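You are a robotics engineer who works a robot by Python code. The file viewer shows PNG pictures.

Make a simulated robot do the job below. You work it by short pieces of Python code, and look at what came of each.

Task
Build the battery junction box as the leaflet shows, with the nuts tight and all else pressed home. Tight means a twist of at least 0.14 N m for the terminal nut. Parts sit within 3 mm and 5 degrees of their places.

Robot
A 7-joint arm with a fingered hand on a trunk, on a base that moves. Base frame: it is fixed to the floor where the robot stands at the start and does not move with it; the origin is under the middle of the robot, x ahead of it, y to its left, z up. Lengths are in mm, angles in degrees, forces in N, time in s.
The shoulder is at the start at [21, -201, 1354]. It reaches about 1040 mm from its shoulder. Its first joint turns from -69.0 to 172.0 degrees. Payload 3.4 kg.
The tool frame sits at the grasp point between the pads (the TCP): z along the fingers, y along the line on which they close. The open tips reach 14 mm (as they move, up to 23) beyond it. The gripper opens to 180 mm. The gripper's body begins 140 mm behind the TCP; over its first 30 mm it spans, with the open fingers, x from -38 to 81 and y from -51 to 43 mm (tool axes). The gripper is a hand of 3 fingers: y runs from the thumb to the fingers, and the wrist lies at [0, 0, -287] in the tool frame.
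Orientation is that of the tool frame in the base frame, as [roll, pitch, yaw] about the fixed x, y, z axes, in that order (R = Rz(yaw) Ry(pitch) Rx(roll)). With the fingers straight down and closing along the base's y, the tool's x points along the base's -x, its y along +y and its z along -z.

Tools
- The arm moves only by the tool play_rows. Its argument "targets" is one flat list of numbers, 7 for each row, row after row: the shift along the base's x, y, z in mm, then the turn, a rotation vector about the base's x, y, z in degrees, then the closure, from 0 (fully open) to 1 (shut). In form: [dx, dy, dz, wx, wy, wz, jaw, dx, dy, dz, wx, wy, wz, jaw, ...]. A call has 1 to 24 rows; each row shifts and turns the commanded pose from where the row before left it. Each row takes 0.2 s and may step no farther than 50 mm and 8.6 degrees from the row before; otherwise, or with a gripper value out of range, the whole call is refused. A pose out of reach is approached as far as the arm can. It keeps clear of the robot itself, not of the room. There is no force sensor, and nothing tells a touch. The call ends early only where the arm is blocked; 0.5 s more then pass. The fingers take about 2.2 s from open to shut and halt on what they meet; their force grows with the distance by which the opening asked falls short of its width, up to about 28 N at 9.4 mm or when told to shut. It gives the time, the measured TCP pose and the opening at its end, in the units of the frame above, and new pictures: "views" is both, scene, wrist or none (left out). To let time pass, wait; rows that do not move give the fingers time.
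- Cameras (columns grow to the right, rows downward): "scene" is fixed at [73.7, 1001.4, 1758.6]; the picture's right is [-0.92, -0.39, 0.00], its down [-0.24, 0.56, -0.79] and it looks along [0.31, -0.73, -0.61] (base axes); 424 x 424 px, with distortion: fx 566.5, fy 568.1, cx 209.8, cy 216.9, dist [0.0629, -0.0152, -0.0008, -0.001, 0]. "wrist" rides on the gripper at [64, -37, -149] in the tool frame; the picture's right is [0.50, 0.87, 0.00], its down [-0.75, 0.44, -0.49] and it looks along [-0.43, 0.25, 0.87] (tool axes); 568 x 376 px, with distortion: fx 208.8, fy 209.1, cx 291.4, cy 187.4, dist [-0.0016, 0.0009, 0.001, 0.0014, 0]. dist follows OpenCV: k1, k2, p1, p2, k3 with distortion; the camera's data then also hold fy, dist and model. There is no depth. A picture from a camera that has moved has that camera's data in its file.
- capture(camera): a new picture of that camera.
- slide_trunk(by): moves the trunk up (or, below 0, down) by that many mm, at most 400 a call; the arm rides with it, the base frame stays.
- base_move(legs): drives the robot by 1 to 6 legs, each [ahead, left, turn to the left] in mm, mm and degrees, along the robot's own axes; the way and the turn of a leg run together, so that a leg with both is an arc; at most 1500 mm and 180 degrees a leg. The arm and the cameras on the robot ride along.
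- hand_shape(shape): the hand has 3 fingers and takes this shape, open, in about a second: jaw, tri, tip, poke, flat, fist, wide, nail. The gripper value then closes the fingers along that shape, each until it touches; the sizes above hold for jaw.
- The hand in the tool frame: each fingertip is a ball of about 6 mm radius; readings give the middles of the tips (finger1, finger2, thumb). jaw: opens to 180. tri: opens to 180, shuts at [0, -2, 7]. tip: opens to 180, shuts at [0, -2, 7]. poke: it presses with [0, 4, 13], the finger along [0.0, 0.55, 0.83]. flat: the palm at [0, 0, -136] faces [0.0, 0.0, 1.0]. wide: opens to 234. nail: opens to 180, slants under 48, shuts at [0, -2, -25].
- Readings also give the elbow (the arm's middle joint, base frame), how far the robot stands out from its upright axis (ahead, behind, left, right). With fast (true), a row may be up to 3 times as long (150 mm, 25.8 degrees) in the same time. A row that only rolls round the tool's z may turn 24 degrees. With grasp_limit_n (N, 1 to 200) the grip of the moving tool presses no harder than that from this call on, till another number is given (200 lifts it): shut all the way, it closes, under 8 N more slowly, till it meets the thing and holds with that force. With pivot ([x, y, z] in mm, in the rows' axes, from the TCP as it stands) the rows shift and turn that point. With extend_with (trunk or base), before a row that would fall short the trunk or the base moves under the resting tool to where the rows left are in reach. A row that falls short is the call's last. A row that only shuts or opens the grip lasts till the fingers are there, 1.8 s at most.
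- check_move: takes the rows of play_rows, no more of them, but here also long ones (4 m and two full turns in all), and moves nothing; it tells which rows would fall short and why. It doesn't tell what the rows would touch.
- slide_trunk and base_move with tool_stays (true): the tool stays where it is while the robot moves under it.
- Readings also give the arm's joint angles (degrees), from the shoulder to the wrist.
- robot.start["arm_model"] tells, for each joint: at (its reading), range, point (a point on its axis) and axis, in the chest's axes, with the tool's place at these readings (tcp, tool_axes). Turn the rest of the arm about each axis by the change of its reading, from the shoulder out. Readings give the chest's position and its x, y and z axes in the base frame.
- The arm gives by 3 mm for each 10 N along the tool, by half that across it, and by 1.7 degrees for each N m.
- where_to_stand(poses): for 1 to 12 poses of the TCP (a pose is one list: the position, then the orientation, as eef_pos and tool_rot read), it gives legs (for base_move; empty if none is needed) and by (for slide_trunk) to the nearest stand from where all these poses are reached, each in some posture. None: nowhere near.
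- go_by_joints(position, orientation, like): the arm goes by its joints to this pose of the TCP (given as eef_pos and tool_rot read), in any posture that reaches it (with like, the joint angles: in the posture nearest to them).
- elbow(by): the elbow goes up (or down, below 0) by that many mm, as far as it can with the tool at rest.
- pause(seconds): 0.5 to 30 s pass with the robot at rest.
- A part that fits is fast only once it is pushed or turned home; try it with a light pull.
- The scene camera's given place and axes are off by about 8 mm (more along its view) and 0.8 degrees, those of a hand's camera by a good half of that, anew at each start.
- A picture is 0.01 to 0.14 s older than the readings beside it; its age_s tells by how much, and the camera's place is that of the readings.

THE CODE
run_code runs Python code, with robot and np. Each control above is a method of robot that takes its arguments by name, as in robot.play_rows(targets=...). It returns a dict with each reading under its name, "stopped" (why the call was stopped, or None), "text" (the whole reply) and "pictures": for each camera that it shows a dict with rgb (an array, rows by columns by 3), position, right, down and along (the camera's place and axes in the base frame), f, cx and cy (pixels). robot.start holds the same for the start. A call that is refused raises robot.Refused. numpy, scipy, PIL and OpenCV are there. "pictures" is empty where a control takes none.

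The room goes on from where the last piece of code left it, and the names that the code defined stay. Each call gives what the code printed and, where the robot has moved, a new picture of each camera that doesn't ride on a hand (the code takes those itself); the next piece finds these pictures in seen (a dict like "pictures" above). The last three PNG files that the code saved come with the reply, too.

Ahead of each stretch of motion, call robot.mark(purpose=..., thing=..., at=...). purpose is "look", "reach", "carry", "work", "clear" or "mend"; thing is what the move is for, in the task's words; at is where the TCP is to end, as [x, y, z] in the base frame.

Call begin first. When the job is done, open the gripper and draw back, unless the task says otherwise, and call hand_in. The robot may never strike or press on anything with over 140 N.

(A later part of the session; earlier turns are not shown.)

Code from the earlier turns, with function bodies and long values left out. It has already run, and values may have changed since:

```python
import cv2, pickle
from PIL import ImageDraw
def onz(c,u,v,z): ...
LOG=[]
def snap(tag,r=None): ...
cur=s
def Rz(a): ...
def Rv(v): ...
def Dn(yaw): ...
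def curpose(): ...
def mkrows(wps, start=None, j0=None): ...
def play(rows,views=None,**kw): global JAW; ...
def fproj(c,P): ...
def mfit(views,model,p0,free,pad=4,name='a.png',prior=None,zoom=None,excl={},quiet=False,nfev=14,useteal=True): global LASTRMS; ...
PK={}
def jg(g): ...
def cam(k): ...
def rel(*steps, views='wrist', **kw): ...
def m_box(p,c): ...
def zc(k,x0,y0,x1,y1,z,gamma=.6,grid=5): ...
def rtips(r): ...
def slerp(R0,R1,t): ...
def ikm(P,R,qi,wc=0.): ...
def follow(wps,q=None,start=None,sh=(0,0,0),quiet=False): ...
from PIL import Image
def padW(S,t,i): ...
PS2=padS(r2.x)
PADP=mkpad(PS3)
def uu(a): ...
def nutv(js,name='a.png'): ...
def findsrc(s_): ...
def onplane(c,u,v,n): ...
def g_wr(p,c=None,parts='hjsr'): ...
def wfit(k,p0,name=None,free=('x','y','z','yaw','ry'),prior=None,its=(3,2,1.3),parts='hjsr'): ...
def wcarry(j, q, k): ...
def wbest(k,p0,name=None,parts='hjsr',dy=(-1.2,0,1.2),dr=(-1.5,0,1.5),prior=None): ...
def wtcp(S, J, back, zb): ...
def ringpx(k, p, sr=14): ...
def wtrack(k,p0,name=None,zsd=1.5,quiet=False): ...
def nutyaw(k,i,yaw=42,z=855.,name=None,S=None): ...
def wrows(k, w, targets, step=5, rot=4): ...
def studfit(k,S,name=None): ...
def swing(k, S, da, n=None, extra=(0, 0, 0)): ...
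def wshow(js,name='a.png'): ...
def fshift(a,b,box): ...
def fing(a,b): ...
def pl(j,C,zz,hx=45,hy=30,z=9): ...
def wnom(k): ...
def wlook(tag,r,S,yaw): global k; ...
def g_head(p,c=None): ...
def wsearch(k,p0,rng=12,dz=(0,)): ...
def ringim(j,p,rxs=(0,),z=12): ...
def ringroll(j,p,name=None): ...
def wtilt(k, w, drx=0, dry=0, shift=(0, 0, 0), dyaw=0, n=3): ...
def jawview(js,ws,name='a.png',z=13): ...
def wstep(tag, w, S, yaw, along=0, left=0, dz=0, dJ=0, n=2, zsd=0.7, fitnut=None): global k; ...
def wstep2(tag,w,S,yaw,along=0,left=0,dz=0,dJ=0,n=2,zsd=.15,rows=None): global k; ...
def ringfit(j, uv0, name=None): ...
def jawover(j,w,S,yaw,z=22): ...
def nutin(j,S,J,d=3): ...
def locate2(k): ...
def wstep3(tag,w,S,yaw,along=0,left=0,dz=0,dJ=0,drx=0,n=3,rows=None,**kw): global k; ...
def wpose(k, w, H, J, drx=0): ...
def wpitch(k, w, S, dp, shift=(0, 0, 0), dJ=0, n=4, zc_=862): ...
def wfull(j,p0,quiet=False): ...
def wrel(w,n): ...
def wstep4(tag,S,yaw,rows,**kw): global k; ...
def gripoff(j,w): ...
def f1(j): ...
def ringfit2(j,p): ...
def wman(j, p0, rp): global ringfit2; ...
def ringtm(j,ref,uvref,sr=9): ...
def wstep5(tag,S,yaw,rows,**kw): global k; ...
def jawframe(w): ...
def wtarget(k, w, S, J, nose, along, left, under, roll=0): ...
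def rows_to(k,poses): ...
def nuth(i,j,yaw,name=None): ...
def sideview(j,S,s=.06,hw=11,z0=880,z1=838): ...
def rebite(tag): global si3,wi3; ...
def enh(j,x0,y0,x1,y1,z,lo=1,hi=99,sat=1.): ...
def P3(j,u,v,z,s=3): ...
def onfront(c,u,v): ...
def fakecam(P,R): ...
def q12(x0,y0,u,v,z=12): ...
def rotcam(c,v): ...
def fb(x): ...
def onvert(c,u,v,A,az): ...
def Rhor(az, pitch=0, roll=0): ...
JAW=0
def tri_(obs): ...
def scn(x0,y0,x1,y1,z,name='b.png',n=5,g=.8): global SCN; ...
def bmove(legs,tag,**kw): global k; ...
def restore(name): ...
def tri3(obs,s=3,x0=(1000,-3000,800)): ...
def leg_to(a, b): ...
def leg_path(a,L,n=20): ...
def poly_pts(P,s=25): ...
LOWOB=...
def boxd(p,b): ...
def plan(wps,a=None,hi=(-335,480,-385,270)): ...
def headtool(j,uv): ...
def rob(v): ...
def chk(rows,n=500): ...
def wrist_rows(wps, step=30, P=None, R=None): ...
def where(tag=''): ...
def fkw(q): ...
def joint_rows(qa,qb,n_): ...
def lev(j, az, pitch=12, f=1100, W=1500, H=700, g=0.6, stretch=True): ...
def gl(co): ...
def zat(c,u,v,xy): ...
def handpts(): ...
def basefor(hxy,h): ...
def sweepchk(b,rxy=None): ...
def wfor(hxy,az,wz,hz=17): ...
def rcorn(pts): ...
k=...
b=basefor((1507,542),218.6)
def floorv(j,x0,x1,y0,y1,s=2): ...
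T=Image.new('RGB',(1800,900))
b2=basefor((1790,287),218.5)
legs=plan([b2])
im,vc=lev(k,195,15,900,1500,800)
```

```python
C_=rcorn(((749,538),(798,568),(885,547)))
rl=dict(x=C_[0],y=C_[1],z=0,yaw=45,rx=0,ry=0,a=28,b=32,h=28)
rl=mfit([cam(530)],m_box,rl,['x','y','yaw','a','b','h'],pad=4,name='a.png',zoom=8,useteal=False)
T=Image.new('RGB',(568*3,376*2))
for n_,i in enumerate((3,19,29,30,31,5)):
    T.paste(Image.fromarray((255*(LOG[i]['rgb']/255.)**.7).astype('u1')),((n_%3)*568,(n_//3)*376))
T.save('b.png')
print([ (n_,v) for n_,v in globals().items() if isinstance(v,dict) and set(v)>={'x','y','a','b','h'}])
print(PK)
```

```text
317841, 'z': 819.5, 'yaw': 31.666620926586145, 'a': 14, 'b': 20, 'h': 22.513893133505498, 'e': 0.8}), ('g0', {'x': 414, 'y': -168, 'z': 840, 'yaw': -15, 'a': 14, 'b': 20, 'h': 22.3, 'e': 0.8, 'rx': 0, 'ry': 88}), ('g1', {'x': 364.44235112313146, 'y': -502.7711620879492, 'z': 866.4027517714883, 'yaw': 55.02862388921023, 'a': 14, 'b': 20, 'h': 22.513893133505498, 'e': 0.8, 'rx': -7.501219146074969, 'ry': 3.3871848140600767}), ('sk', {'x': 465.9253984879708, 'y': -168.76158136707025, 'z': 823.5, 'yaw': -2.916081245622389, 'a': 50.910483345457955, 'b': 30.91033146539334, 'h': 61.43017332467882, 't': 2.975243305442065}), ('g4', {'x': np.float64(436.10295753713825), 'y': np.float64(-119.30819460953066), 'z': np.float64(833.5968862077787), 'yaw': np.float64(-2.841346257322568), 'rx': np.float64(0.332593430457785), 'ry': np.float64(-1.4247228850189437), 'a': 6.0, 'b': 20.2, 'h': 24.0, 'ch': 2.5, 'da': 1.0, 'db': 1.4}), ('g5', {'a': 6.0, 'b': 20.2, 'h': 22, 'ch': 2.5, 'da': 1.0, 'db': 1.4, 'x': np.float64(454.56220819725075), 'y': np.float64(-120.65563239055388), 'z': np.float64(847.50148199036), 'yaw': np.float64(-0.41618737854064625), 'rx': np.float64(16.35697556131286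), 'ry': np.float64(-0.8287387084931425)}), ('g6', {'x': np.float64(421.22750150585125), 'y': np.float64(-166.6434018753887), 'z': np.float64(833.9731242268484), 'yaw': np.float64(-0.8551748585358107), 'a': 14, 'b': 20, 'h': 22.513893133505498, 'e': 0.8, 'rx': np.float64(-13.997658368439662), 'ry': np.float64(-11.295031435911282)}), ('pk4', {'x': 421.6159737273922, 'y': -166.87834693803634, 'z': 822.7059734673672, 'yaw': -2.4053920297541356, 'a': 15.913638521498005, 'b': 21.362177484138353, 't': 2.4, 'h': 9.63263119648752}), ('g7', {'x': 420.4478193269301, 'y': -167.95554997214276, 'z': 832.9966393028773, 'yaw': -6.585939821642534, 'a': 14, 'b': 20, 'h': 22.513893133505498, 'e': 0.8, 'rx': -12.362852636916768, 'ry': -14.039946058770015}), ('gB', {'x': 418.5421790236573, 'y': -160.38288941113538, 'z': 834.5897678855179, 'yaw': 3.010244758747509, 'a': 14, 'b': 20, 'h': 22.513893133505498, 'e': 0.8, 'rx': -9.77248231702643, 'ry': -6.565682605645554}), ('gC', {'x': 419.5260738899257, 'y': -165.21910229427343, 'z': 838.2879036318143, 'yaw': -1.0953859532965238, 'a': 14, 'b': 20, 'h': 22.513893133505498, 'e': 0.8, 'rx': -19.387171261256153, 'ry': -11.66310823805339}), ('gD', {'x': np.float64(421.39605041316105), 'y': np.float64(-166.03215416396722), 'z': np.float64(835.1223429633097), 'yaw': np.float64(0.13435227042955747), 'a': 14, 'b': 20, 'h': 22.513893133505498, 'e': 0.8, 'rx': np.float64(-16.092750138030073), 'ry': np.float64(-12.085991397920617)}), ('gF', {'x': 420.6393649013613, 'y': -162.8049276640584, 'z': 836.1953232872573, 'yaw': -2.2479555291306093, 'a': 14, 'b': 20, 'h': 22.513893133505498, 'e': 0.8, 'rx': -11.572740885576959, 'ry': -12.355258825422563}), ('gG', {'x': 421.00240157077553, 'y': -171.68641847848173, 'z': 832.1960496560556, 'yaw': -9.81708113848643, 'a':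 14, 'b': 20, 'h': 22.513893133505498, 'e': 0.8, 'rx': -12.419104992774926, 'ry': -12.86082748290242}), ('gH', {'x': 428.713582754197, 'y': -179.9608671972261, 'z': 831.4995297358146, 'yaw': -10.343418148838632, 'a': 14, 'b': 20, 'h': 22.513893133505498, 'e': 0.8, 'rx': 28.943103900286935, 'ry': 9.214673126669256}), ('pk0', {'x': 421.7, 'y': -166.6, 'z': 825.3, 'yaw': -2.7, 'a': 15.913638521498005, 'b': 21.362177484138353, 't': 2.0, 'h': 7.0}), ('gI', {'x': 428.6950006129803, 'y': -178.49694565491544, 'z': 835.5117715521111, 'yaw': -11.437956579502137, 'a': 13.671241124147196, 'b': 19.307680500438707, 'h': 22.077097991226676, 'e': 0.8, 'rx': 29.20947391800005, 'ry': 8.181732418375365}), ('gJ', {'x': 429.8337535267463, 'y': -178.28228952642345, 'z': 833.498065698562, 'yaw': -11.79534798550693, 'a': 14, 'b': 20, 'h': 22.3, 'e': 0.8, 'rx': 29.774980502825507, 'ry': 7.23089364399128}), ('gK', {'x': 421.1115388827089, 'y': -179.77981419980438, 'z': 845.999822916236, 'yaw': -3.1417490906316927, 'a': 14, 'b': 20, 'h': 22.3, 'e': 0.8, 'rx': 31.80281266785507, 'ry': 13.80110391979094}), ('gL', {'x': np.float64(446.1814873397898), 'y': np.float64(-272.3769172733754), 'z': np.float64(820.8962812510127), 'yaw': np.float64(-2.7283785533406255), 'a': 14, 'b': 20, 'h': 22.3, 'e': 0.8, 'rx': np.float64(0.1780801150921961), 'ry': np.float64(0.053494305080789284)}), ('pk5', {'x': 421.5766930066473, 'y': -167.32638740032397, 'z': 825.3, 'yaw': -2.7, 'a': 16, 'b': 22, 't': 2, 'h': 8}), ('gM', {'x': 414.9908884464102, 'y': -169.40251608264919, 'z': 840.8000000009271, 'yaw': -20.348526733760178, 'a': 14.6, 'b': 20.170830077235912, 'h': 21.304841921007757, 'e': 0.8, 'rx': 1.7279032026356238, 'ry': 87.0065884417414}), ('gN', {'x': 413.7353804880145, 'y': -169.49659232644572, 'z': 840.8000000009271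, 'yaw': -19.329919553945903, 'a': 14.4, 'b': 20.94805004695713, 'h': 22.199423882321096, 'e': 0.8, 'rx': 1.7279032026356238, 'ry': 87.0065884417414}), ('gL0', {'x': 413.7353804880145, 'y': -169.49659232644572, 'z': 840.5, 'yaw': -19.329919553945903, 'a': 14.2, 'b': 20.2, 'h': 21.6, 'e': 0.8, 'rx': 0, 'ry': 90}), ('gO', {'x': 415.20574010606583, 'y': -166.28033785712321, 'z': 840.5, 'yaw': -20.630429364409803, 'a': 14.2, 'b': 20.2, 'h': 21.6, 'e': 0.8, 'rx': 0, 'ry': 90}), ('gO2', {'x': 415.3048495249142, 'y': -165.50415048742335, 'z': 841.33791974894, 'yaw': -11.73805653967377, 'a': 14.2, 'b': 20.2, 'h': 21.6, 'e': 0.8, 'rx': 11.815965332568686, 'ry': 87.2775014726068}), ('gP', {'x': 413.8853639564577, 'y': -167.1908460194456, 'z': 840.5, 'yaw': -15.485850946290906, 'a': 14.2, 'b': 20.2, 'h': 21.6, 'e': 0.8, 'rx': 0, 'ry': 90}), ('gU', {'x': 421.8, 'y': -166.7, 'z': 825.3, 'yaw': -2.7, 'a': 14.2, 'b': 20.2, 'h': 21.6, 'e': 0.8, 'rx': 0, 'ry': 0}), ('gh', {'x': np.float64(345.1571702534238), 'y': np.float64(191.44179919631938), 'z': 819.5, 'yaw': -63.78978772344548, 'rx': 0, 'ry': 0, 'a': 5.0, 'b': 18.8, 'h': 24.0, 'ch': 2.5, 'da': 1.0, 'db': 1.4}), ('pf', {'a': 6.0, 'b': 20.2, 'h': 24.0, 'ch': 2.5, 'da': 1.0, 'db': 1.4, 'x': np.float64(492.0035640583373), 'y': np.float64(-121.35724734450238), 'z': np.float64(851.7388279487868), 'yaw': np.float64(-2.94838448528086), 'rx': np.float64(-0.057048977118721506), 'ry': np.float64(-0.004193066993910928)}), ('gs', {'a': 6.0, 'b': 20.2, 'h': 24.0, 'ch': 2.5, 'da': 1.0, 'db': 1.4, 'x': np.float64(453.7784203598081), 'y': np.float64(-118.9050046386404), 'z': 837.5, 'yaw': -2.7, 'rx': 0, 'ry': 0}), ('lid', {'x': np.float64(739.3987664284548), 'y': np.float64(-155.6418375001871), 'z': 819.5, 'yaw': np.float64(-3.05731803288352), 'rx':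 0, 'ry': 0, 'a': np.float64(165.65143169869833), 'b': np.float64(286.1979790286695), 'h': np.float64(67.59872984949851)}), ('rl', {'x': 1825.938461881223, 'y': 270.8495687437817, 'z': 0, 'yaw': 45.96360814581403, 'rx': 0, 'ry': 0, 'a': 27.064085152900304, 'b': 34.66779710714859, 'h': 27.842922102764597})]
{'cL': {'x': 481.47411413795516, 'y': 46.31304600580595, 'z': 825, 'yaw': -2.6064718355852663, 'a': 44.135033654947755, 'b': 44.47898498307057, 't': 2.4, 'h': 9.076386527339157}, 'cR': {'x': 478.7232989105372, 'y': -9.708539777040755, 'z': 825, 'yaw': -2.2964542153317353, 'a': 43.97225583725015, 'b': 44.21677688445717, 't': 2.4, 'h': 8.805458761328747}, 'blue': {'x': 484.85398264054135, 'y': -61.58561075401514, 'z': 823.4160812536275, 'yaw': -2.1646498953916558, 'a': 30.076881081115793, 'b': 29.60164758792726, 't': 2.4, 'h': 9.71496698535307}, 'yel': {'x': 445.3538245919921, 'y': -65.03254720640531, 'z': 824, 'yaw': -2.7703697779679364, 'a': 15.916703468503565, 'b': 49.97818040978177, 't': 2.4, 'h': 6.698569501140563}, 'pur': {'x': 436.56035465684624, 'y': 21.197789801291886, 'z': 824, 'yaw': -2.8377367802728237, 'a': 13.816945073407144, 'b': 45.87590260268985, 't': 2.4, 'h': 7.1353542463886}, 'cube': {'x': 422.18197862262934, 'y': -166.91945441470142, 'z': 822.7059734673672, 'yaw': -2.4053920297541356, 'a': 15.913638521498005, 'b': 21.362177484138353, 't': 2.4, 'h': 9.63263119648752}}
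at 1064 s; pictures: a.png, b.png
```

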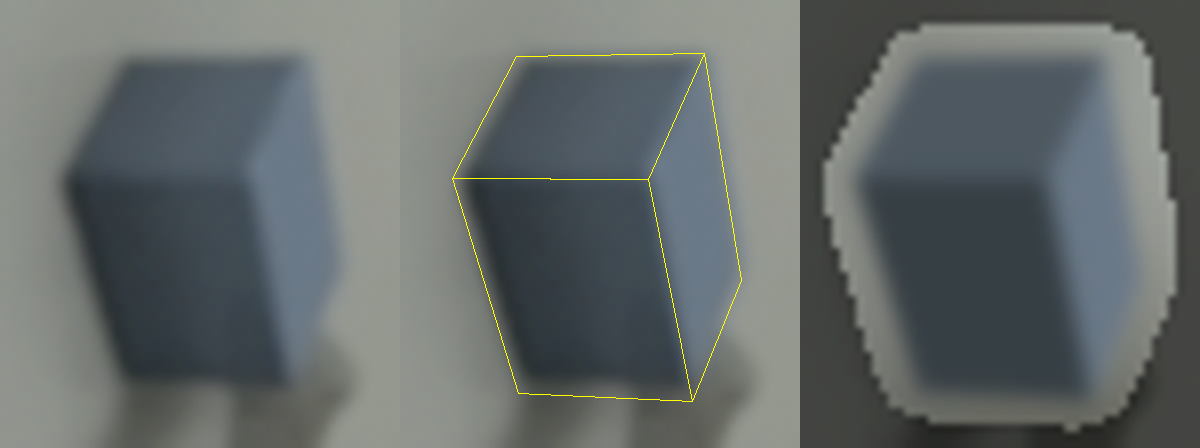

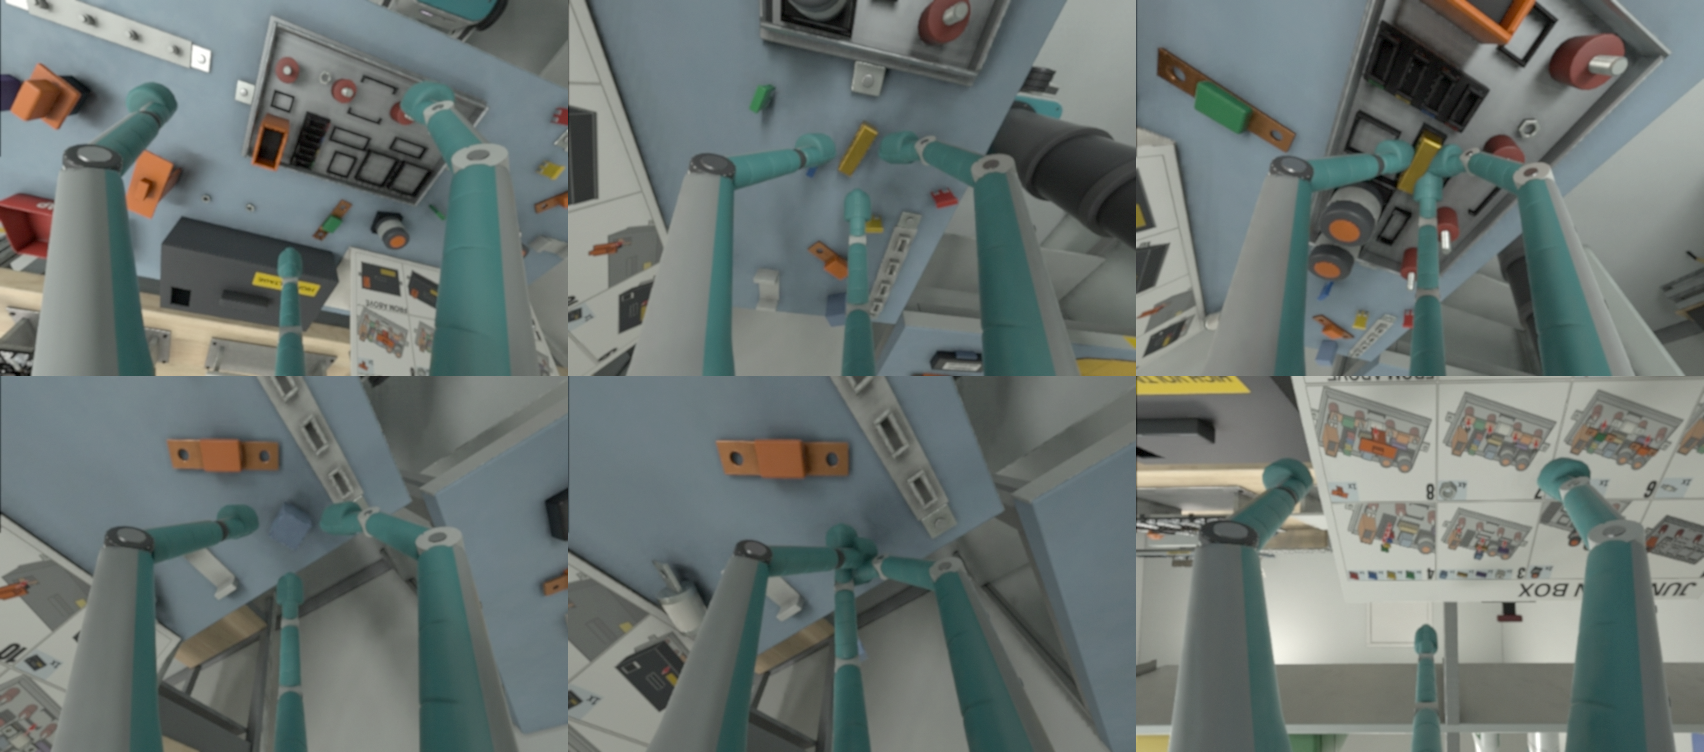

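```python
T=Image.new('RGB',(1800,1200))
T.paste(enh(30,262,118,322,178,10),(0,0));T.paste(enh(19,240,280,300,340,10),(600,0));T.paste(enh(29,165,322,219,376,11),(1200,0))
T.paste(enh(530,255,50,315,110,10),(0,600));T.paste(enh(529,255,50,315,110,10),(600,600));T.paste(enh(526,252,30,312,90,10),(1200,600));T.save('a.png')
for kk,t in findsrc('over blue')+findsrc('grip blue'): print(kk,t[:1200]);print('--')
for n_ in ('blu','blue','bl','rly','cube_b'):
    if n_ in globals(): print(n_,globals()[n_])
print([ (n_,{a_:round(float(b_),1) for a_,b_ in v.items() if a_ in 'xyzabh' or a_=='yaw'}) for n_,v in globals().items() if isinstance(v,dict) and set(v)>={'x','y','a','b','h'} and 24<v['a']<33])
```

```text
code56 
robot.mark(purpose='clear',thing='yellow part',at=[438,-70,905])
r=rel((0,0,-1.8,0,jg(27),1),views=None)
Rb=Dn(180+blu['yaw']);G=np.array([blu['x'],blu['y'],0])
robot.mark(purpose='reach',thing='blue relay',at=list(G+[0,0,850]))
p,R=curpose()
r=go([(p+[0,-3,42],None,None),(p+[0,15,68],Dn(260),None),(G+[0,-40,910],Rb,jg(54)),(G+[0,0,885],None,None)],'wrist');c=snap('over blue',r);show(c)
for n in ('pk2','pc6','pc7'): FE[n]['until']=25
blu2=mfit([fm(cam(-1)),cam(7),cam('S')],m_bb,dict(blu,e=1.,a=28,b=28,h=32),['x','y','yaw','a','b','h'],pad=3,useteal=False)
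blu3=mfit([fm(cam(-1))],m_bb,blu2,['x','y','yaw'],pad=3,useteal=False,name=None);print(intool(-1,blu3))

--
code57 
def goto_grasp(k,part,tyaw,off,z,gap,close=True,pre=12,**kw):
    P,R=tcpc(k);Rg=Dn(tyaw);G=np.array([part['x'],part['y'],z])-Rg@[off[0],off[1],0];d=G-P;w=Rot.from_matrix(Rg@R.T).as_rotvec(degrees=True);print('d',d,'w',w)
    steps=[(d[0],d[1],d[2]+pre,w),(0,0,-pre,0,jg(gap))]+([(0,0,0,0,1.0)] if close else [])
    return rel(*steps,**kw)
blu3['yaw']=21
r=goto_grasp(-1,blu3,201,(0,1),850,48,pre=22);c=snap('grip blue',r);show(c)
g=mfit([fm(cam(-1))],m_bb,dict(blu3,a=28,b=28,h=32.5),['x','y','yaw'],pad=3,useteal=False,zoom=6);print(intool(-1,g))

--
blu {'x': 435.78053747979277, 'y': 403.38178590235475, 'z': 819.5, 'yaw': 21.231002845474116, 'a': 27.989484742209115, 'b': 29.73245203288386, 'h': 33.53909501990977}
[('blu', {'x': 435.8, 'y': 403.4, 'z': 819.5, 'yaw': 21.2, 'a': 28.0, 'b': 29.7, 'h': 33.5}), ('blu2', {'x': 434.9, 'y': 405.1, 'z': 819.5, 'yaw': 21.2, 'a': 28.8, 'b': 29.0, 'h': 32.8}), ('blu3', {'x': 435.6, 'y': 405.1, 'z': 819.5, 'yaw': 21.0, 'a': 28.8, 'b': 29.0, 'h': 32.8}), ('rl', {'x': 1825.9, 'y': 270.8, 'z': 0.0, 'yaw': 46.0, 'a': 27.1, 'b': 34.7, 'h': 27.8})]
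at 1064 s; pictures: a.png
```

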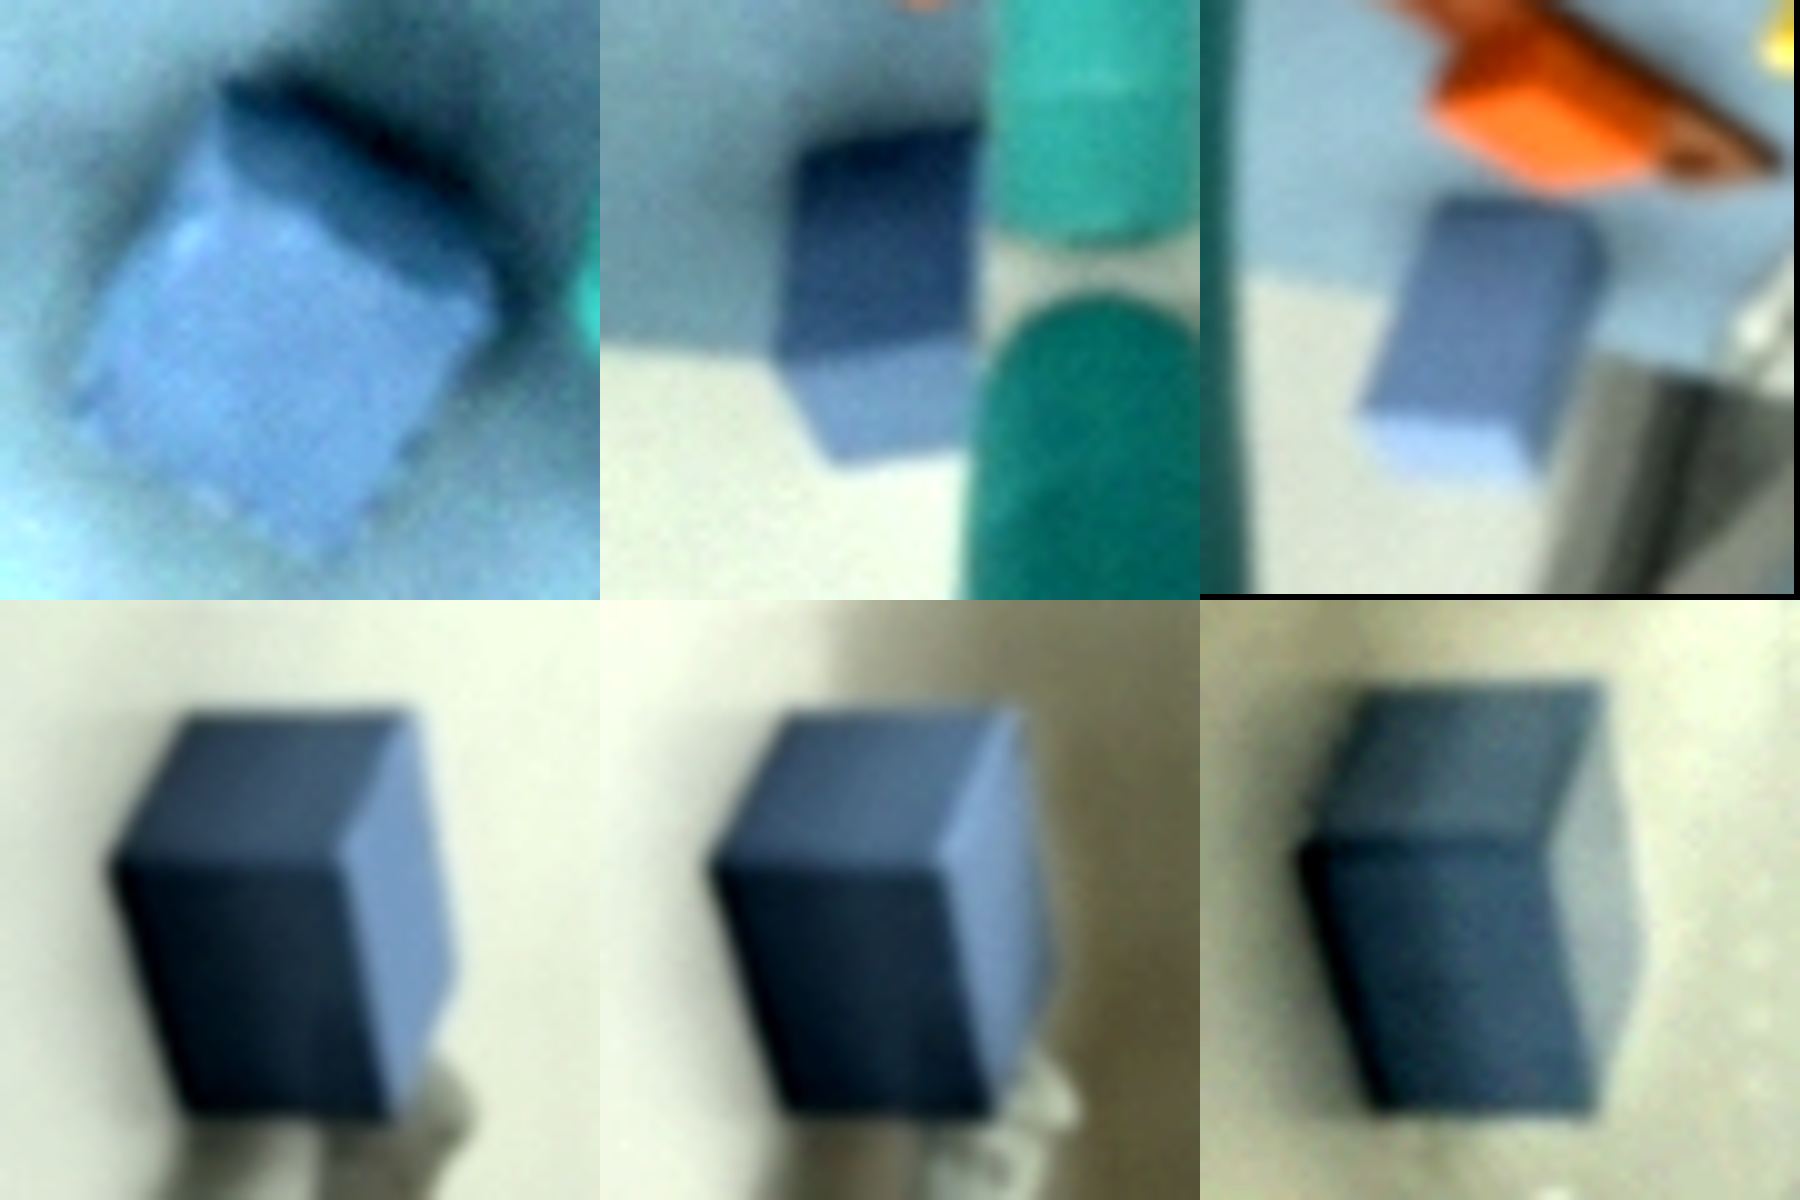

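```python
for kk,t in findsrc('padS(')[:6]:
    print(kk,t[:1500]);print('----')
```

```text
code409 SIL={2:[(284.5,160),(284,155),(282.5,149.5),(279,145),(273,142.5),(265,141.5),(258,142.3),(252,145.5),(248,150),(245.7,155),(283,166),(277,169.5),(270,172),(262,173.5)],
0:[(294,160),(295,153),(298,148),(303,144),(310,141.8),(316,140.5),(321,140.2),(326,142),(329.5,146),(331,149),(296,167),(301,170.5),(308,172.3),(316,172.5),(324,171.7)],
1:[(289.5,171.5),(285,173),(280,178),(276.5,184),(275.3,190),(276,200),(278,205),(294,173),(299,178),(303,184),(304.3,190),(304,200),(302,205)]}
tc=toolcam(322);DIRS=np.array([[np.cos(t),np.sin(t)] for t in np.radians(np.arange(0,360,4))])
r=least_squares(res,x0,loss='soft_l1');PS=padS(r.x);print(PS.round(1),r.x[14:].round
----
code412 POSES=[(tcpc(j),LOG[j]['tips']) for j in (309,310,312,314,318,319,320,323,324,325)]
----
at 1064 s; pictures: none, as the robot has not moved
```

```python
print(PS2.round(1)); print(PADP.shape)
for g_ in (20,30,40,50): print(g_,rtips(g_).round(1).tolist())
def sdbox(Q,h):
    d=np.abs(Q)-h;return np.linalg.norm(np.maximum(d,0),axis=1)+np.minimum(d.max(1),0)
def contacts(C,Rb,h):
    # box centre C and axes Rb in the tool frame: first touch of each finger
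    out=[]
    for i in range(3):
        for g_ in np.arange(70,0,-.25):
            Wp=padW(PADP,rtips(g_)[i],i);Q=(Wp[:,:3]-C)@Rb;s_=sdbox(Q,h)-PADP[:,3]
            if s_.min()<=0: break
        j=s_.argmin();cp=np.clip(Q[j],-h,h);n_=Q[j]-cp;n_/=np.linalg.norm(n_)+1e-9;out.append((g_,cp,Rb@n_));print('  f%d gap %.1f at box %s normal(tool) %s'%(i,g_,cp.round(1),(Rb@n_).round(2)))
    return out
for nm,C,Rb,h in (('upright sq',[0,0,14],np.eye(3),[14,14,16.]),('upright -4',[0,-4,14],np.eye(3),[14,14,16.]),('upright -7',[0,-7,14],np.eye(3),[14,14,16.]),('upright 15deg',[0,0,14],Rz(15),[14,14,16.]),('upright 45',[0,0,14],Rz(45),[14,14,16.]),('lying',[0,2,9],np.eye(3),[14,16,14.])):
    print(nm);contacts(np.array(C,float),Rb,np.array(h))
```

```text
[[-0.7  4.   0.   6.2]
 [10.  19.   0.   5. ]
 [ 5.   6.6  4.4  7.3]
 [ 5.   6.6 -4.4  7.3]
 [11.7 12.5  0.6 10.8]
 [11.7 12.5 -0.6 10.8]]
(17, 4)
20 [[17.3, 10.0, 7.0], [-17.3, 10.0, 7.0], [0.0, -20.0, 7.0]]
30 [[26.0, 15.0, 7.0], [-26.0, 15.0, 7.0], [0.0, -30.0, 7.0]]
40 [[34.6, 20.0, 7.0], [-34.6, 20.0, 7.0], [0.0, -40.0, 7.0]]
50 [[43.3, 25.0, 7.0], [-43.3, 25.0, 7.0], [0.0, -50.0, 7.0]]
upright sq
  f0 gap 23.2 at box [14.  11.6 -7. ] normal(tool) [1. 0. 0.]
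  f1 gap 23.2 at box [-14.   11.6  -7. ] normal(tool) [-1.  0.  0.]
  f2 gap 20.2 at box [  0. -14.  -7.] normal(tool) [ 0. -1.  0.]
upright -4
  f0 gap 23.0 at box [14. 14. -7.] normal(tool) [1.  0.2 0. ]
  f1 gap 23.0 at box [-14.  14.  -7.] normal(tool) [-1.   0.2  0. ]
  f2 gap 24.2 at box [  0. -14.  -7.] normal(tool) [ 0. -1.  0.]
upright -7
  f0 gap 21.8 at box [14. 14. -7.] normal(tool) [0.8 0.6 0. ]
  f1 gap 21.8 at box [-14.  14.  -7.] normal(tool) [-0.8  0.6  0. ]
  f2 gap 27.2 at box [  0. -14.  -7.] normal(tool) [ 0. -1.  0.]
upright 15deg
  f0 gap 21.0 at box [14.   5.4 -7. ] normal(tool) [1.  0.3 0. ]
  f1 gap 26.0 at box [-14.  14.  -7.] normal(tool) [-0.9  0.5  0. ]
  f2 gap 21.0 at box [ -5.4 -14.   -7. ] normal(tool) [ 0.3 -1.   0. ]
upright 45
  f0 gap 21.0 at box [14.  -5.4 -7. ] normal(tool) [0.7 0.7 0. ]
  f1 gap 21.0 at box [-5.4 14.  -7. ] normal(tool) [-0.7  0.7  0. ]
  f2 gap 26.0 at box [-14. -14.  -7.] normal(tool) [-0. -1.  0.]
lying
  f0 gap 23.2 at box [14.   9.6 -2. ] normal(tool) [1. 0. 0.]
  f1 gap 23.2 at box [-14.    9.6  -2. ] normal(tool) [-1.  0.  0.]
  f2 gap 20.2 at box [  0. -16.  -2.] normal(tool) [ 0. -1.  0.]
at 1064 s; pictures: none, as the robot has not moved
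```

```python
P,R=curpose();az0=np.degrees(np.arctan2(R[1,2],R[0,2]))%360;print(az0)
W1,R1=wfor((1790,385),180,160,20)
R2=Rhor(178,30,90);P2=np.array([1936,432,33.]);W2=P2-287*R2[:,2];print(W2)
rows=wrist_rows([(W1,R1)],step=35);rows2=wrist_rows([(W2,R2)],step=10,P=W1+287*R1[:,2],R=R1)
robot.mark(purpose='mend',thing='wrench',at=list(P2))
if chk(rows+rows2,200):
    r=play(rows);r=play(rows2,'wrist',grasp_limit_n=8);snap('wrench lowered',r);k=len(LOG)-1;where()
    zc(k,0,0,568,376,3,.7,0).save('a.png')
```

```text
193.69288940482474
[2204.  420.  160.] 19.7
[2184.4  423.3  176.5]
7 every row is in reach
fingertips at the last pose, as now bent (base frame): [[1927.0, 429.0, 36.0], [1935.0, 437.0, 24.0], [1932.0, 432.0, 35.0]]
t 1065.1 pos [1934.5, 417.2, 62.8] rot [112.6, -27.9, -100.8] gap 0.1 stop None q [9.9, 15.3, -26.6, 48.0, 77.2, 62.6, 9.6]
   tips [[5.5, 4.9, 6.8], [-8.5, -3.6, 6.3], [-0.4, 3.0, 3.1]]
t 1066.6 pos [1937.1, 429.9, 34.5] rot [123.6, -25.6, -108.0] gap 0.0 stop None q [6.5, 17.7, -21.6, 56.8, 85.5, 49.9, 1.5]
   tips [[4.6, 4.6, 7.2], [-8.8, -0.9, 7.4], [0.0, 2.6, 4.7]]
pic 531 wrench lowered [2062.8  353.3  109.4]
 wrist [2186.  421.  178.] TCP [1937.  430.   34.] head [1802.  399.  -34.] shoulder [2200.  285.  883.] dist 719 elbow [2244.3, 462.2, 541.0] pitch 29.9
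at 1067 s; pictures: scene, a.png
```

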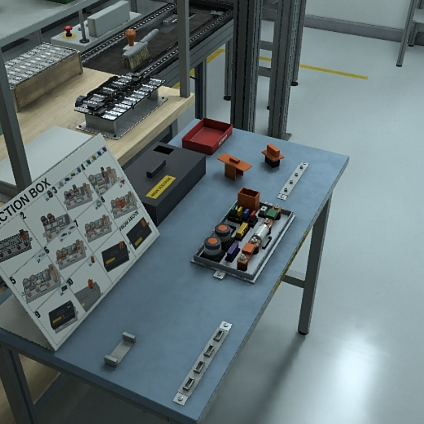

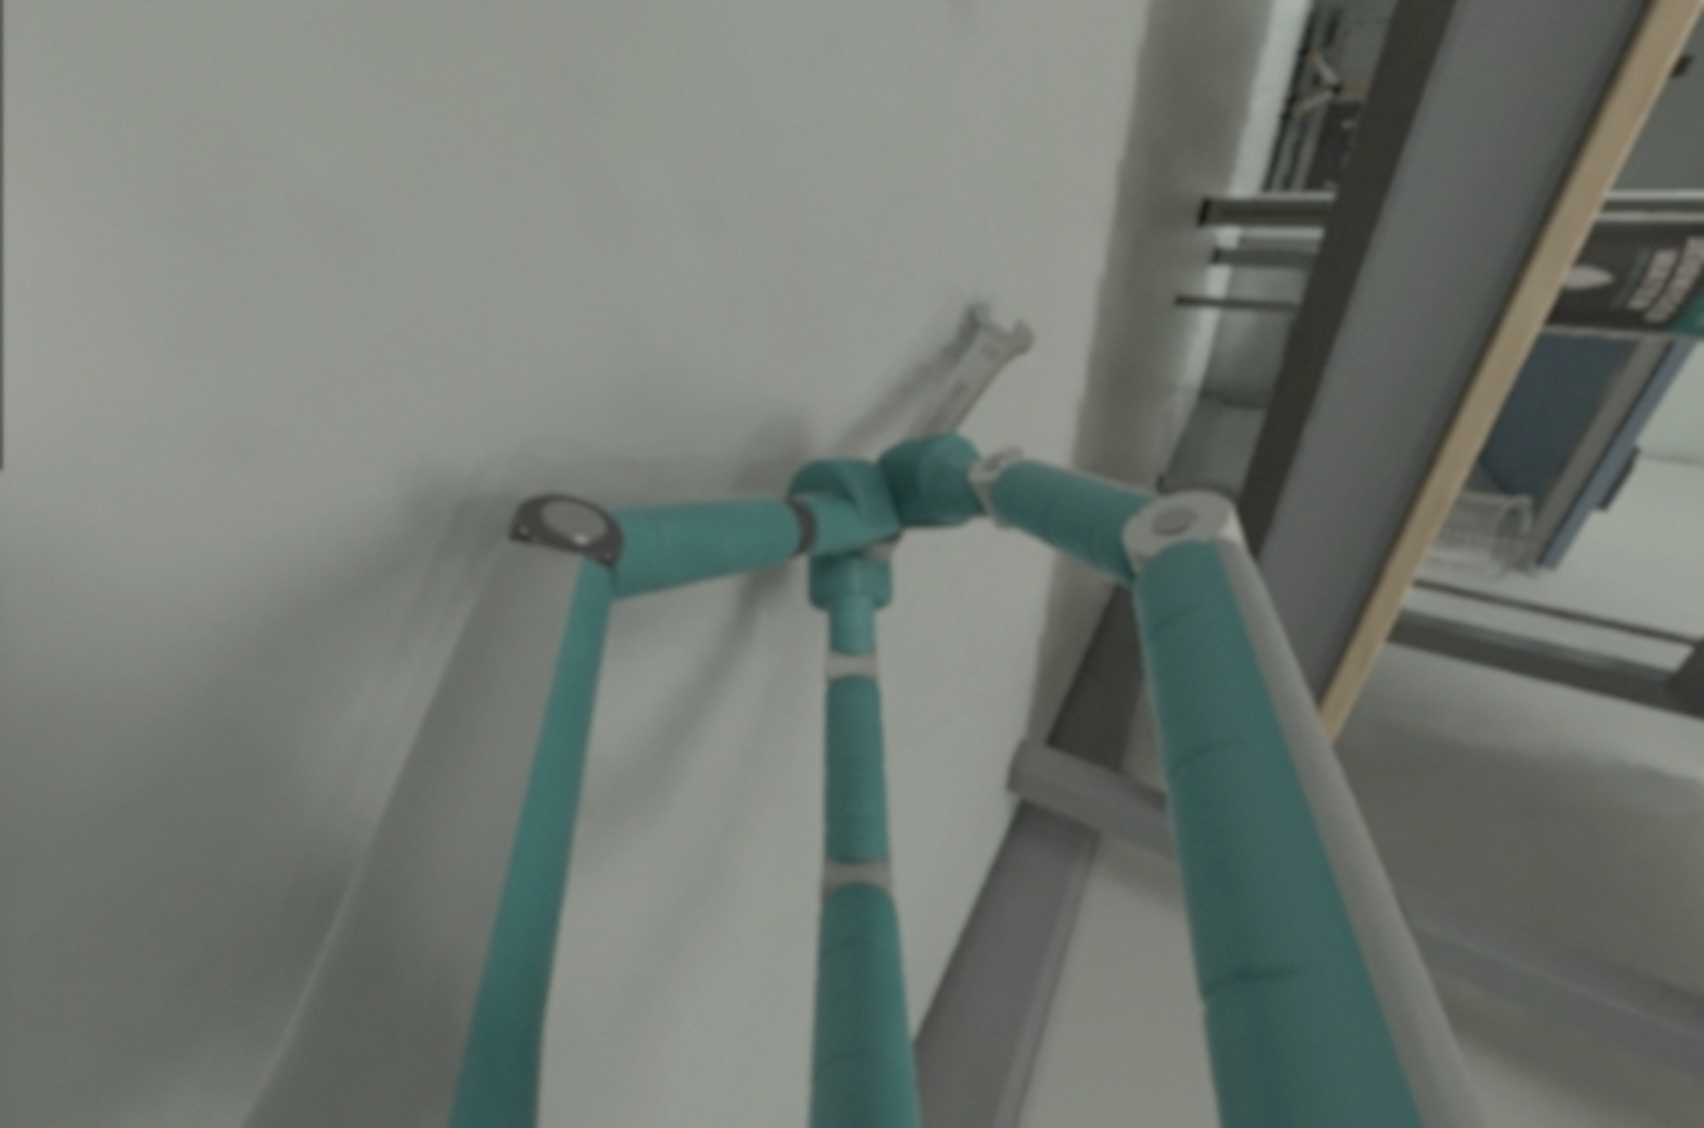

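```python
robot.mark(purpose='mend',thing='wrench',at=[1960,428,70])
r=rel((0,0,2,0,jg(26),1),(0,0,0,0,None,1),(22,-1,30,0,jg(36),2),views='wrist',grasp_limit_n=15);snap('wrench let go',r);k=len(LOG)-1
zc(k,0,0,568,376,3,.7,0).save('a.png')
def Rpick(yaw,t):
    R=Rv(np.r_[uu(yaw)*-t,0])@Dn(yaw);assert R[:2,2]@uu(yaw+90)<=1e-9;return R
Rp=Rpick(226,10);print(Rp.round(2))
rows=mkrows([((1940,400,110),slerp(curpose()[1],Rp,.35),jg(50)),((1845,255,100),Rp,jg(54))]);chk(rows)
```

```text
t 1068.0 pos [1958.6, 429.3, 66.4] rot [123.8, -25.4, -108.2] gap 39.2 stop None q [-1.4, 19.6, -19.4, 70.5, 90.2, 50.2, -6.6]
   tips [[21.7, 12.0, 7.1], [-23.8, 12.7, 7.3], [-0.9, -25.1, 6.8]]
pic 532 wrench let go [2083.8  351.4  141.3]
[[-0.7 -0.7 -0.1]
 [-0.7  0.7  0.1]
 [-0.   0.2 -1. ]]
8 would fall short: row 5, 6, 7, 8 (row 5: joint 5 at its end (1 is at the shoulder); short by 24.0 mm and 5.0 degrees; another posture of the arm reaches the last pose; with extend_with the robot looks for a place from which the rows are in reach)
fingertips at the last pose, as now bent (base frame): [[1821.0, 249.0, 95.0], [1850.0, 281.0, 95.0], [1861.0, 239.0, 88.0]]
at 1068 s; pictures: scene, a.png
```

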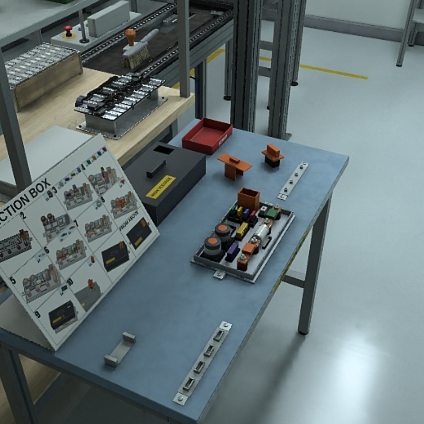

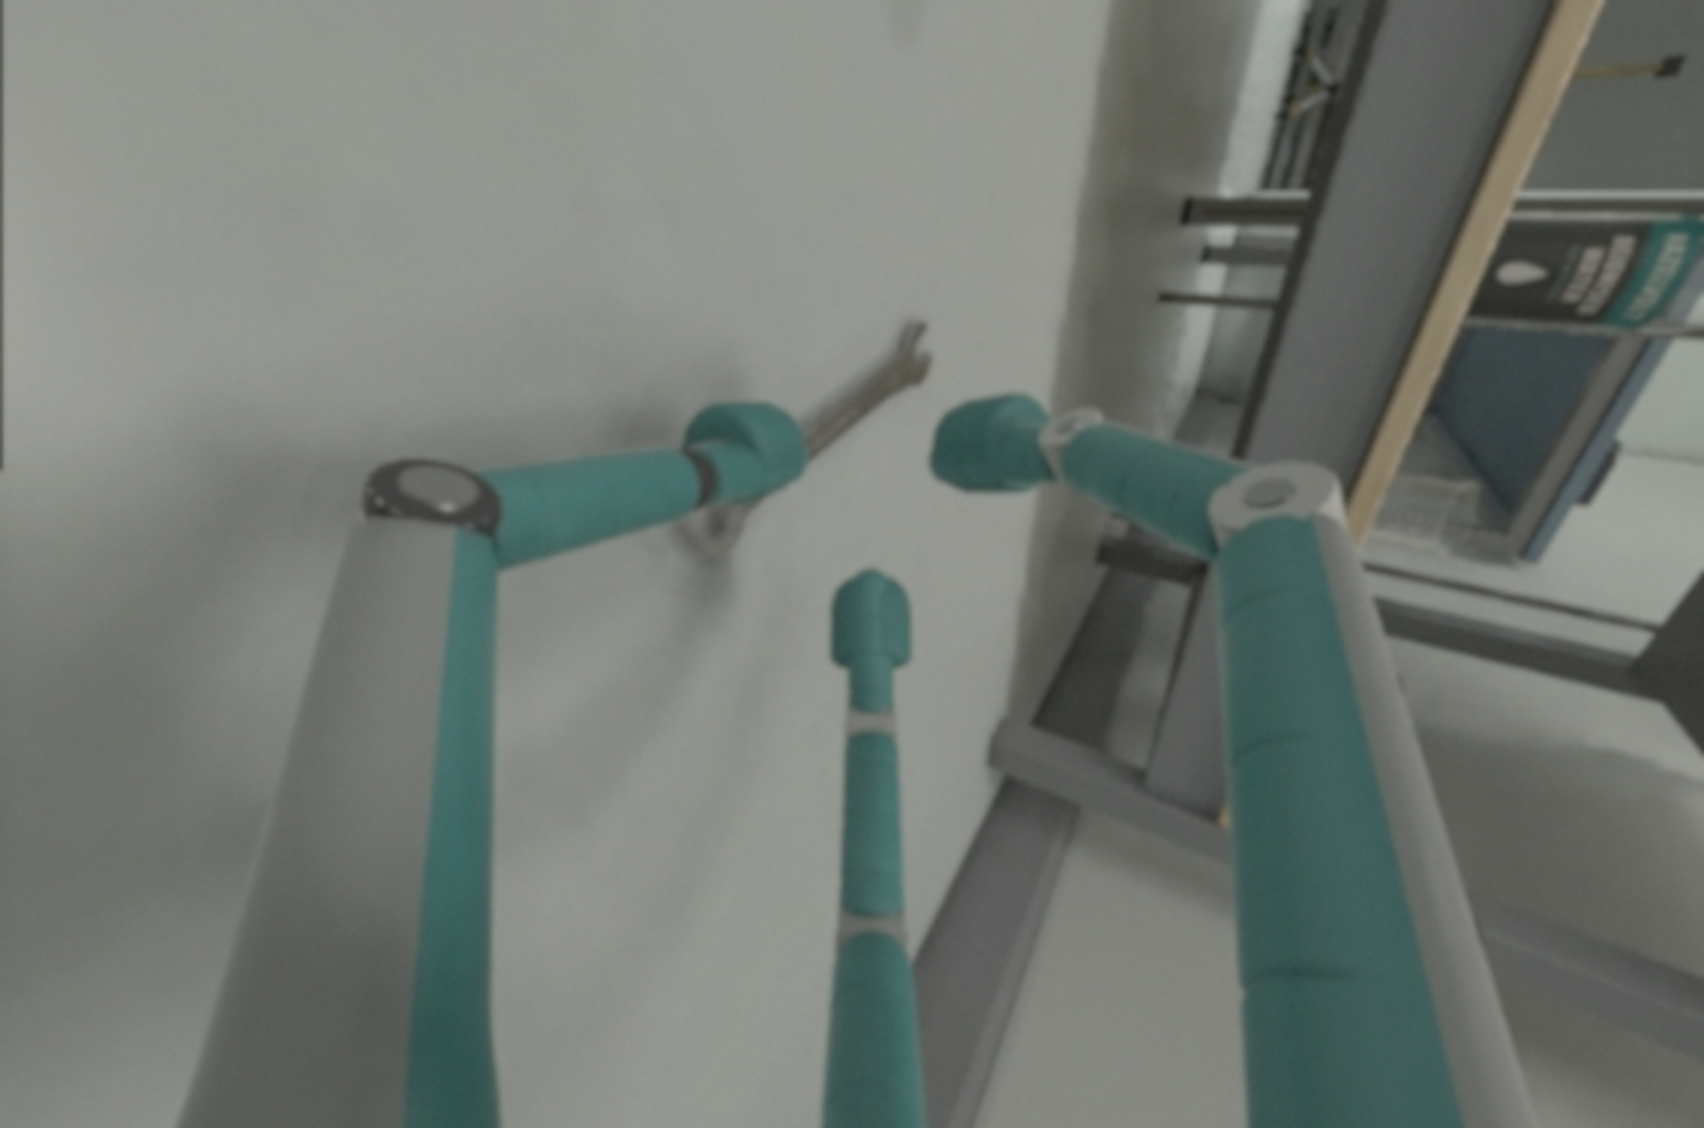

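```python
print([(j_['range']) for j_ in robot.start['arm_model']['joints']] if 'joints' in robot.start['arm_model'] else robot.start['arm_model'])
print('wrench head',onz(cam(k),912/3,360/3,3).round(),'ring',onz(cam(k),716/3,530/3,3).round())
```

```text
{'at': [66.73, 103.72, -58.33, 123.05, 98.99, -94.49, -68.87], 'range': [[-66.0, 170.0], [-23.0, 147.0], [-147.0, 147.0], [2.0, 144.0], [-164.0, 164.0], [-115.0, 115.0], [-172.0, 172.0]], 'point': [[18.7, -117.5, 1.3], [18.7, -192.4, 1.8], [-6.4, -304.5, 13.3], [-34.1, -572.4, 45.2], [82.6, -561.0, 59.5], [331.0, -535.7, 79.3], [331.3, -536.4, 24.3]], 'axis': [[0.0, -1.0, 0.0063], [-0.3942, -0.0058, -0.919], [-0.218, -0.9709, 0.0996], [-0.1332, 0.1307, 0.9824], [0.9293, 0.361, 0.078], [0.3611, -0.9324, 0.014], [0.0047, -0.0132, -0.9999]], 'slides': [False, False, False, False, False, False, False], 'tcp': [332.4, -539.5, -207.9], 'tool_axes': [[-1.0, -0.0006, -0.0047], [-0.0006, 0.9999, -0.0132], [0.0047, -0.0132, -0.9999]]}
wrench head [1805.  432.    3.] ring [1949.  455.    3.]
at 1068 s; pictures: none, as the robot has not moved
```

```python
CA=np.array(cur['chest axes']).T;CP=np.array(cur['chest position'],float);qa=np.array(cur['joint angles'],float)
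Pov=np.array([1826,271,20.])-Rp[:,2]*70
for qi in ([10,20,-20,60,60,-20,30],[10,20,-20,60,20,-30,60],[10,20,-20,60,120,-20,-30],[10,20,-20,60,160,20,-60],[20,10,20,60,0,-30,60]):
    qb,e=ikm(Pov,Rp,qi);print(qb.round(),round(e,1),fkw(qb)[2][3].round())
qb,e=ikm(Pov,Rp,[10,20,-20,60,60,-20,30])
for t in np.linspace(0,1,9):
    P_,R_,pts=fkw(qa+(qb-qa)*t);print(P_.round(),R_[:,2].round(2),pts[3].round())
rows=joint_rows(qa,qb,12);chk(rows)
follow([('grasp',np.array([1826,271,26.]),Rp)],q=qb,start=(Pov,Rp))
```

```text
[ 23.  16.  -5.  81.   5. -69.  89.] 0.0 [2164.  389.  513.]
[ 23.  17.  -6.  82.   6. -69.  90.] 0.0 [2162.  392.  514.]
[  92.   43. -147.   74.  164.   10.   46.] 97.2 [1860.  332.  706.]
[  37.  -14.   57.   84.  164.   65. -150.] 0.1 [2209.  209.  505.]
[ 28.  -2.  17.  78.  -9. -69.  69.] 0.0 [2205.  289.  497.]
[1960.  425.   69.] [-0.9  0.  -0.5] [2270.  495.  567.]
[1928.  326.   58.] [-0.8 -0.2 -0.5] [2258.  483.  557.]
[1914.  245.   52.] [-0.7 -0.4 -0.6] [2246.  470.  548.]
[1910.  187.   46.] [-0.5 -0.5 -0.7] [2233.  457.  539.]
[1909.  157.   40.] [-0.4 -0.6 -0.7] [2220.  444.  532.]
[1903.  153.   36.] [-0.2 -0.5 -0.8] [2206.  430.  526.]
[1888.  174.   38.] [-0.2 -0.3 -0.9] [2192.  417.  520.]
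[1863.  213.   54.] [-0.1 -0.1 -1. ] [2178.  403.  516.]
[1835.  263.   89.] [-0.1  0.1 -1. ] [2164.  389.  513.]
18 every row is in reach
fingertips at the last pose, as now bent (base frame): [[1810.0, 257.0, 84.0], [1840.0, 289.0, 84.0], [1851.0, 247.0, 77.0]]
  grasp        [ 29.  15.  -7.  64.   5. -58.  89.] err 0.0
at 1068 s; pictures: scene
```

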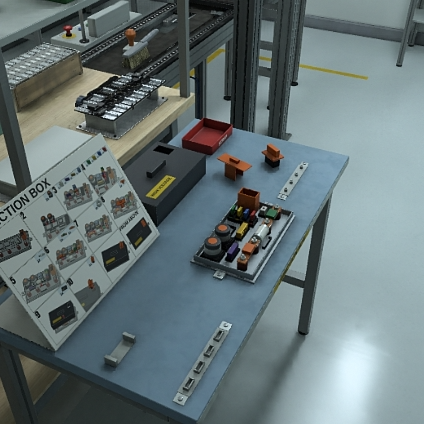

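```python
def jpath(qs,n_,jaw=None,show=True):
    global CA,CP
    CA=np.array(cur['chest axes']).T;CP=np.array(cur['chest position'],float)
    qs=[np.array(cur['joint angles'],float)]+[np.array(q_,float) for q_ in qs];P0,R0=curpose();Pa,Ra,_=fkw(qs[0]);out=[]
    from scipy.interpolate import CubicSpline
    f_=CubicSpline(np.linspace(0,1,len(qs)),qs,bc_type='natural')
    for t in np.linspace(0,1,n_+1)[1:]:
        P_,R_,pts=fkw(f_(t));out.append((P_+(P0-Pa)*(1-t),slerp(R0@Ra.T,np.eye(3),t)@R_,None if jaw is None else JAW+(jaw-JAW)*t,50))
        if show: print(P_.round(),R_[:,2].round(2),'elbow',pts[3].round(),'wrist',pts[5].round(),f_(t).round())
    return mkrows(out)
rows=jpath([[-4,24,-12,86,48,-5,42],qb],12,jg(54));chk(rows)
```

```text
[1953.  384.   71.] [-0.8 -0.1 -0.5] elbow [2271.  506.  575.] wrist [2192.  423.  224.] [ -3.  21. -18.  74.  83.  41.   2.]
[1954.  346.   73.] [-0.8 -0.3 -0.6] elbow [2270.  516.  582.] wrist [2175.  428.  237.] [ -4.  22. -17.  77.  76.  32.  10.]
[1961.  313.   74.] [-0.7 -0.4 -0.6] elbow [2269.  523.  587.] wrist [2155.  430.  250.] [ -5.  23. -16.  80.  69.  23.  18.]
[1969.  286.   73.] [-0.6 -0.5 -0.7] elbow [2266.  527.  590.] wrist [2134.  427.  262.] [ -6.  24. -14.  83.  62.  14.  26.]
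[1977.  265.   70.] [-0.5 -0.5 -0.7] elbow [2262.  528.  590.] wrist [2109.  419.  273.] [ -5.  24. -13.  85.  55.   5.  34.]
[1979.  251.   64.] [-0.4 -0.5 -0.8] elbow [2256.  523.  585.] wrist [2082.  405.  284.] [ -4.  24. -12.  86.  48.  -5.  42.]
[1972.  243.   56.] [-0.3 -0.5 -0.8] elbow [2247.  513.  575.] wrist [2050.  385.  293.] [ -1.  23. -11.  87.  41. -15.  50.]
[1956.  240.   49.] [-0.2 -0.4 -0.9] elbow [2235.  496.  562.] wrist [2016.  360.  303.] [  2.  22. -10.  86.  34. -26.  58.]
[1931.  242.   46.] [-0.2 -0.3 -0.9] elbow [2221.  475.  548.] wrist [1980.  331.  315.] [  7.  21.  -9.  86.  27. -36.  66.]
[1901.  247.   50.] [-0.1 -0.2 -1. ] elbow [2204.  449.  534.] wrist [1943.  298.  330.] [ 12.  20.  -7.  84.  19. -47.  74.]
[1867.  254.   64.] [-0.1 -0.  -1. ] elbow [2185.  420.  522.] wrist [1906.  264.  349.] [ 17.  18.  -6.  83.  12. -58.  81.]
[1835.  263.   89.] [-0.1  0.1 -1. ] elbow [2164.  389.  513.] wrist [1871.  228.  372.] [ 23.  16.  -5.  81.   5. -69.  89.]
19 would fall short: row 15, 16, 17, 18, 19 (row 15: joint 3, 5 at its end (1 is at the shoulder); short by 14.0 mm and 4.0 degrees; another posture of the arm reaches the last pose; with extend_with the robot looks for a place from which the rows are in reach)
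fingertips at the last pose, as now bent (base frame): [[1810.0, 257.0, 84.0], [1840.0, 289.0, 84.0], [1851.0, 247.0, 77.0]]
at 1068 s; pictures: scene
```

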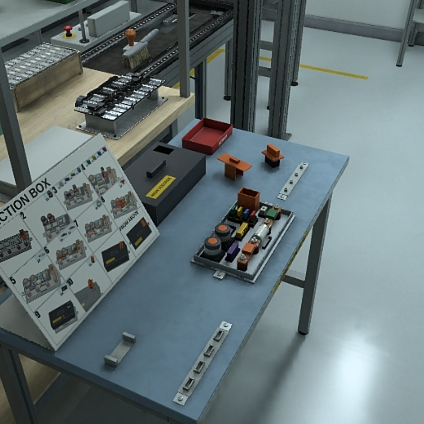

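```python
best=None
for via in ([4,19,-12,94,48,-9,42],[6,18,-12,92,48,-9,42],[8,16,-10,92,40,0,45],[8,16,-10,95,30,0,60],[4,19,-12,98,35,0,55]):
    rows=jpath([via,qb],12,jg(54),show=False);zs=cur['eef_pos'][2]+np.cumsum([r_[2] for r_ in rows]);ys=cur['eef_pos'][1]+np.cumsum([r_[1] for r_ in rows]);print(via,zs.min().round(),zs.max().round(),ys.min().round(),end=' ')
    if chk(rows,120) and best is None: best=rows
```

```text
[4, 19, -12, 94, 48, -9, 42] 71.0 143.0 90.0 21 would fall short: row 17, 18, 19, 20, 21 (row 17: joint 3, 5 at its end (1 is at the shoulder); short by 9.0 mm and 4.0 
[6, 18, -12, 92, 48, -9, 42] 70.0 138.0 81.0 21 would fall short: row 17, 18, 19, 20, 21 (row 17: joint 3, 5 at its end (1 is at the shoulder); short by 9.0 mm and 4.0 
[8, 16, -10, 92, 40, 0, 45] 73.0 192.0 65.0 22 would fall short: row 18, 19, 20, 21, 22 (row 18: joint 3, 5 at its end (1 is at the shoulder); short by 11.0 mm and 4.0
[8, 16, -10, 95, 30, 0, 60] 76.0 230.0 53.0 23 would fall short: row 19, 20, 21, 22, 23 (row 19: joint 3, 5 at its end (1 is at the shoulder); short by 26.0 mm and 7.0
[4, 19, -12, 98, 35, 0, 55] 76.0 221.0 64.0 22 would fall short: row 18, 19, 20, 21, 22 (row 18: joint 3, 5 at its end (1 is at the shoulder); short by 16.0 mm and 5.0
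at 1068 s; pictures: scene
```

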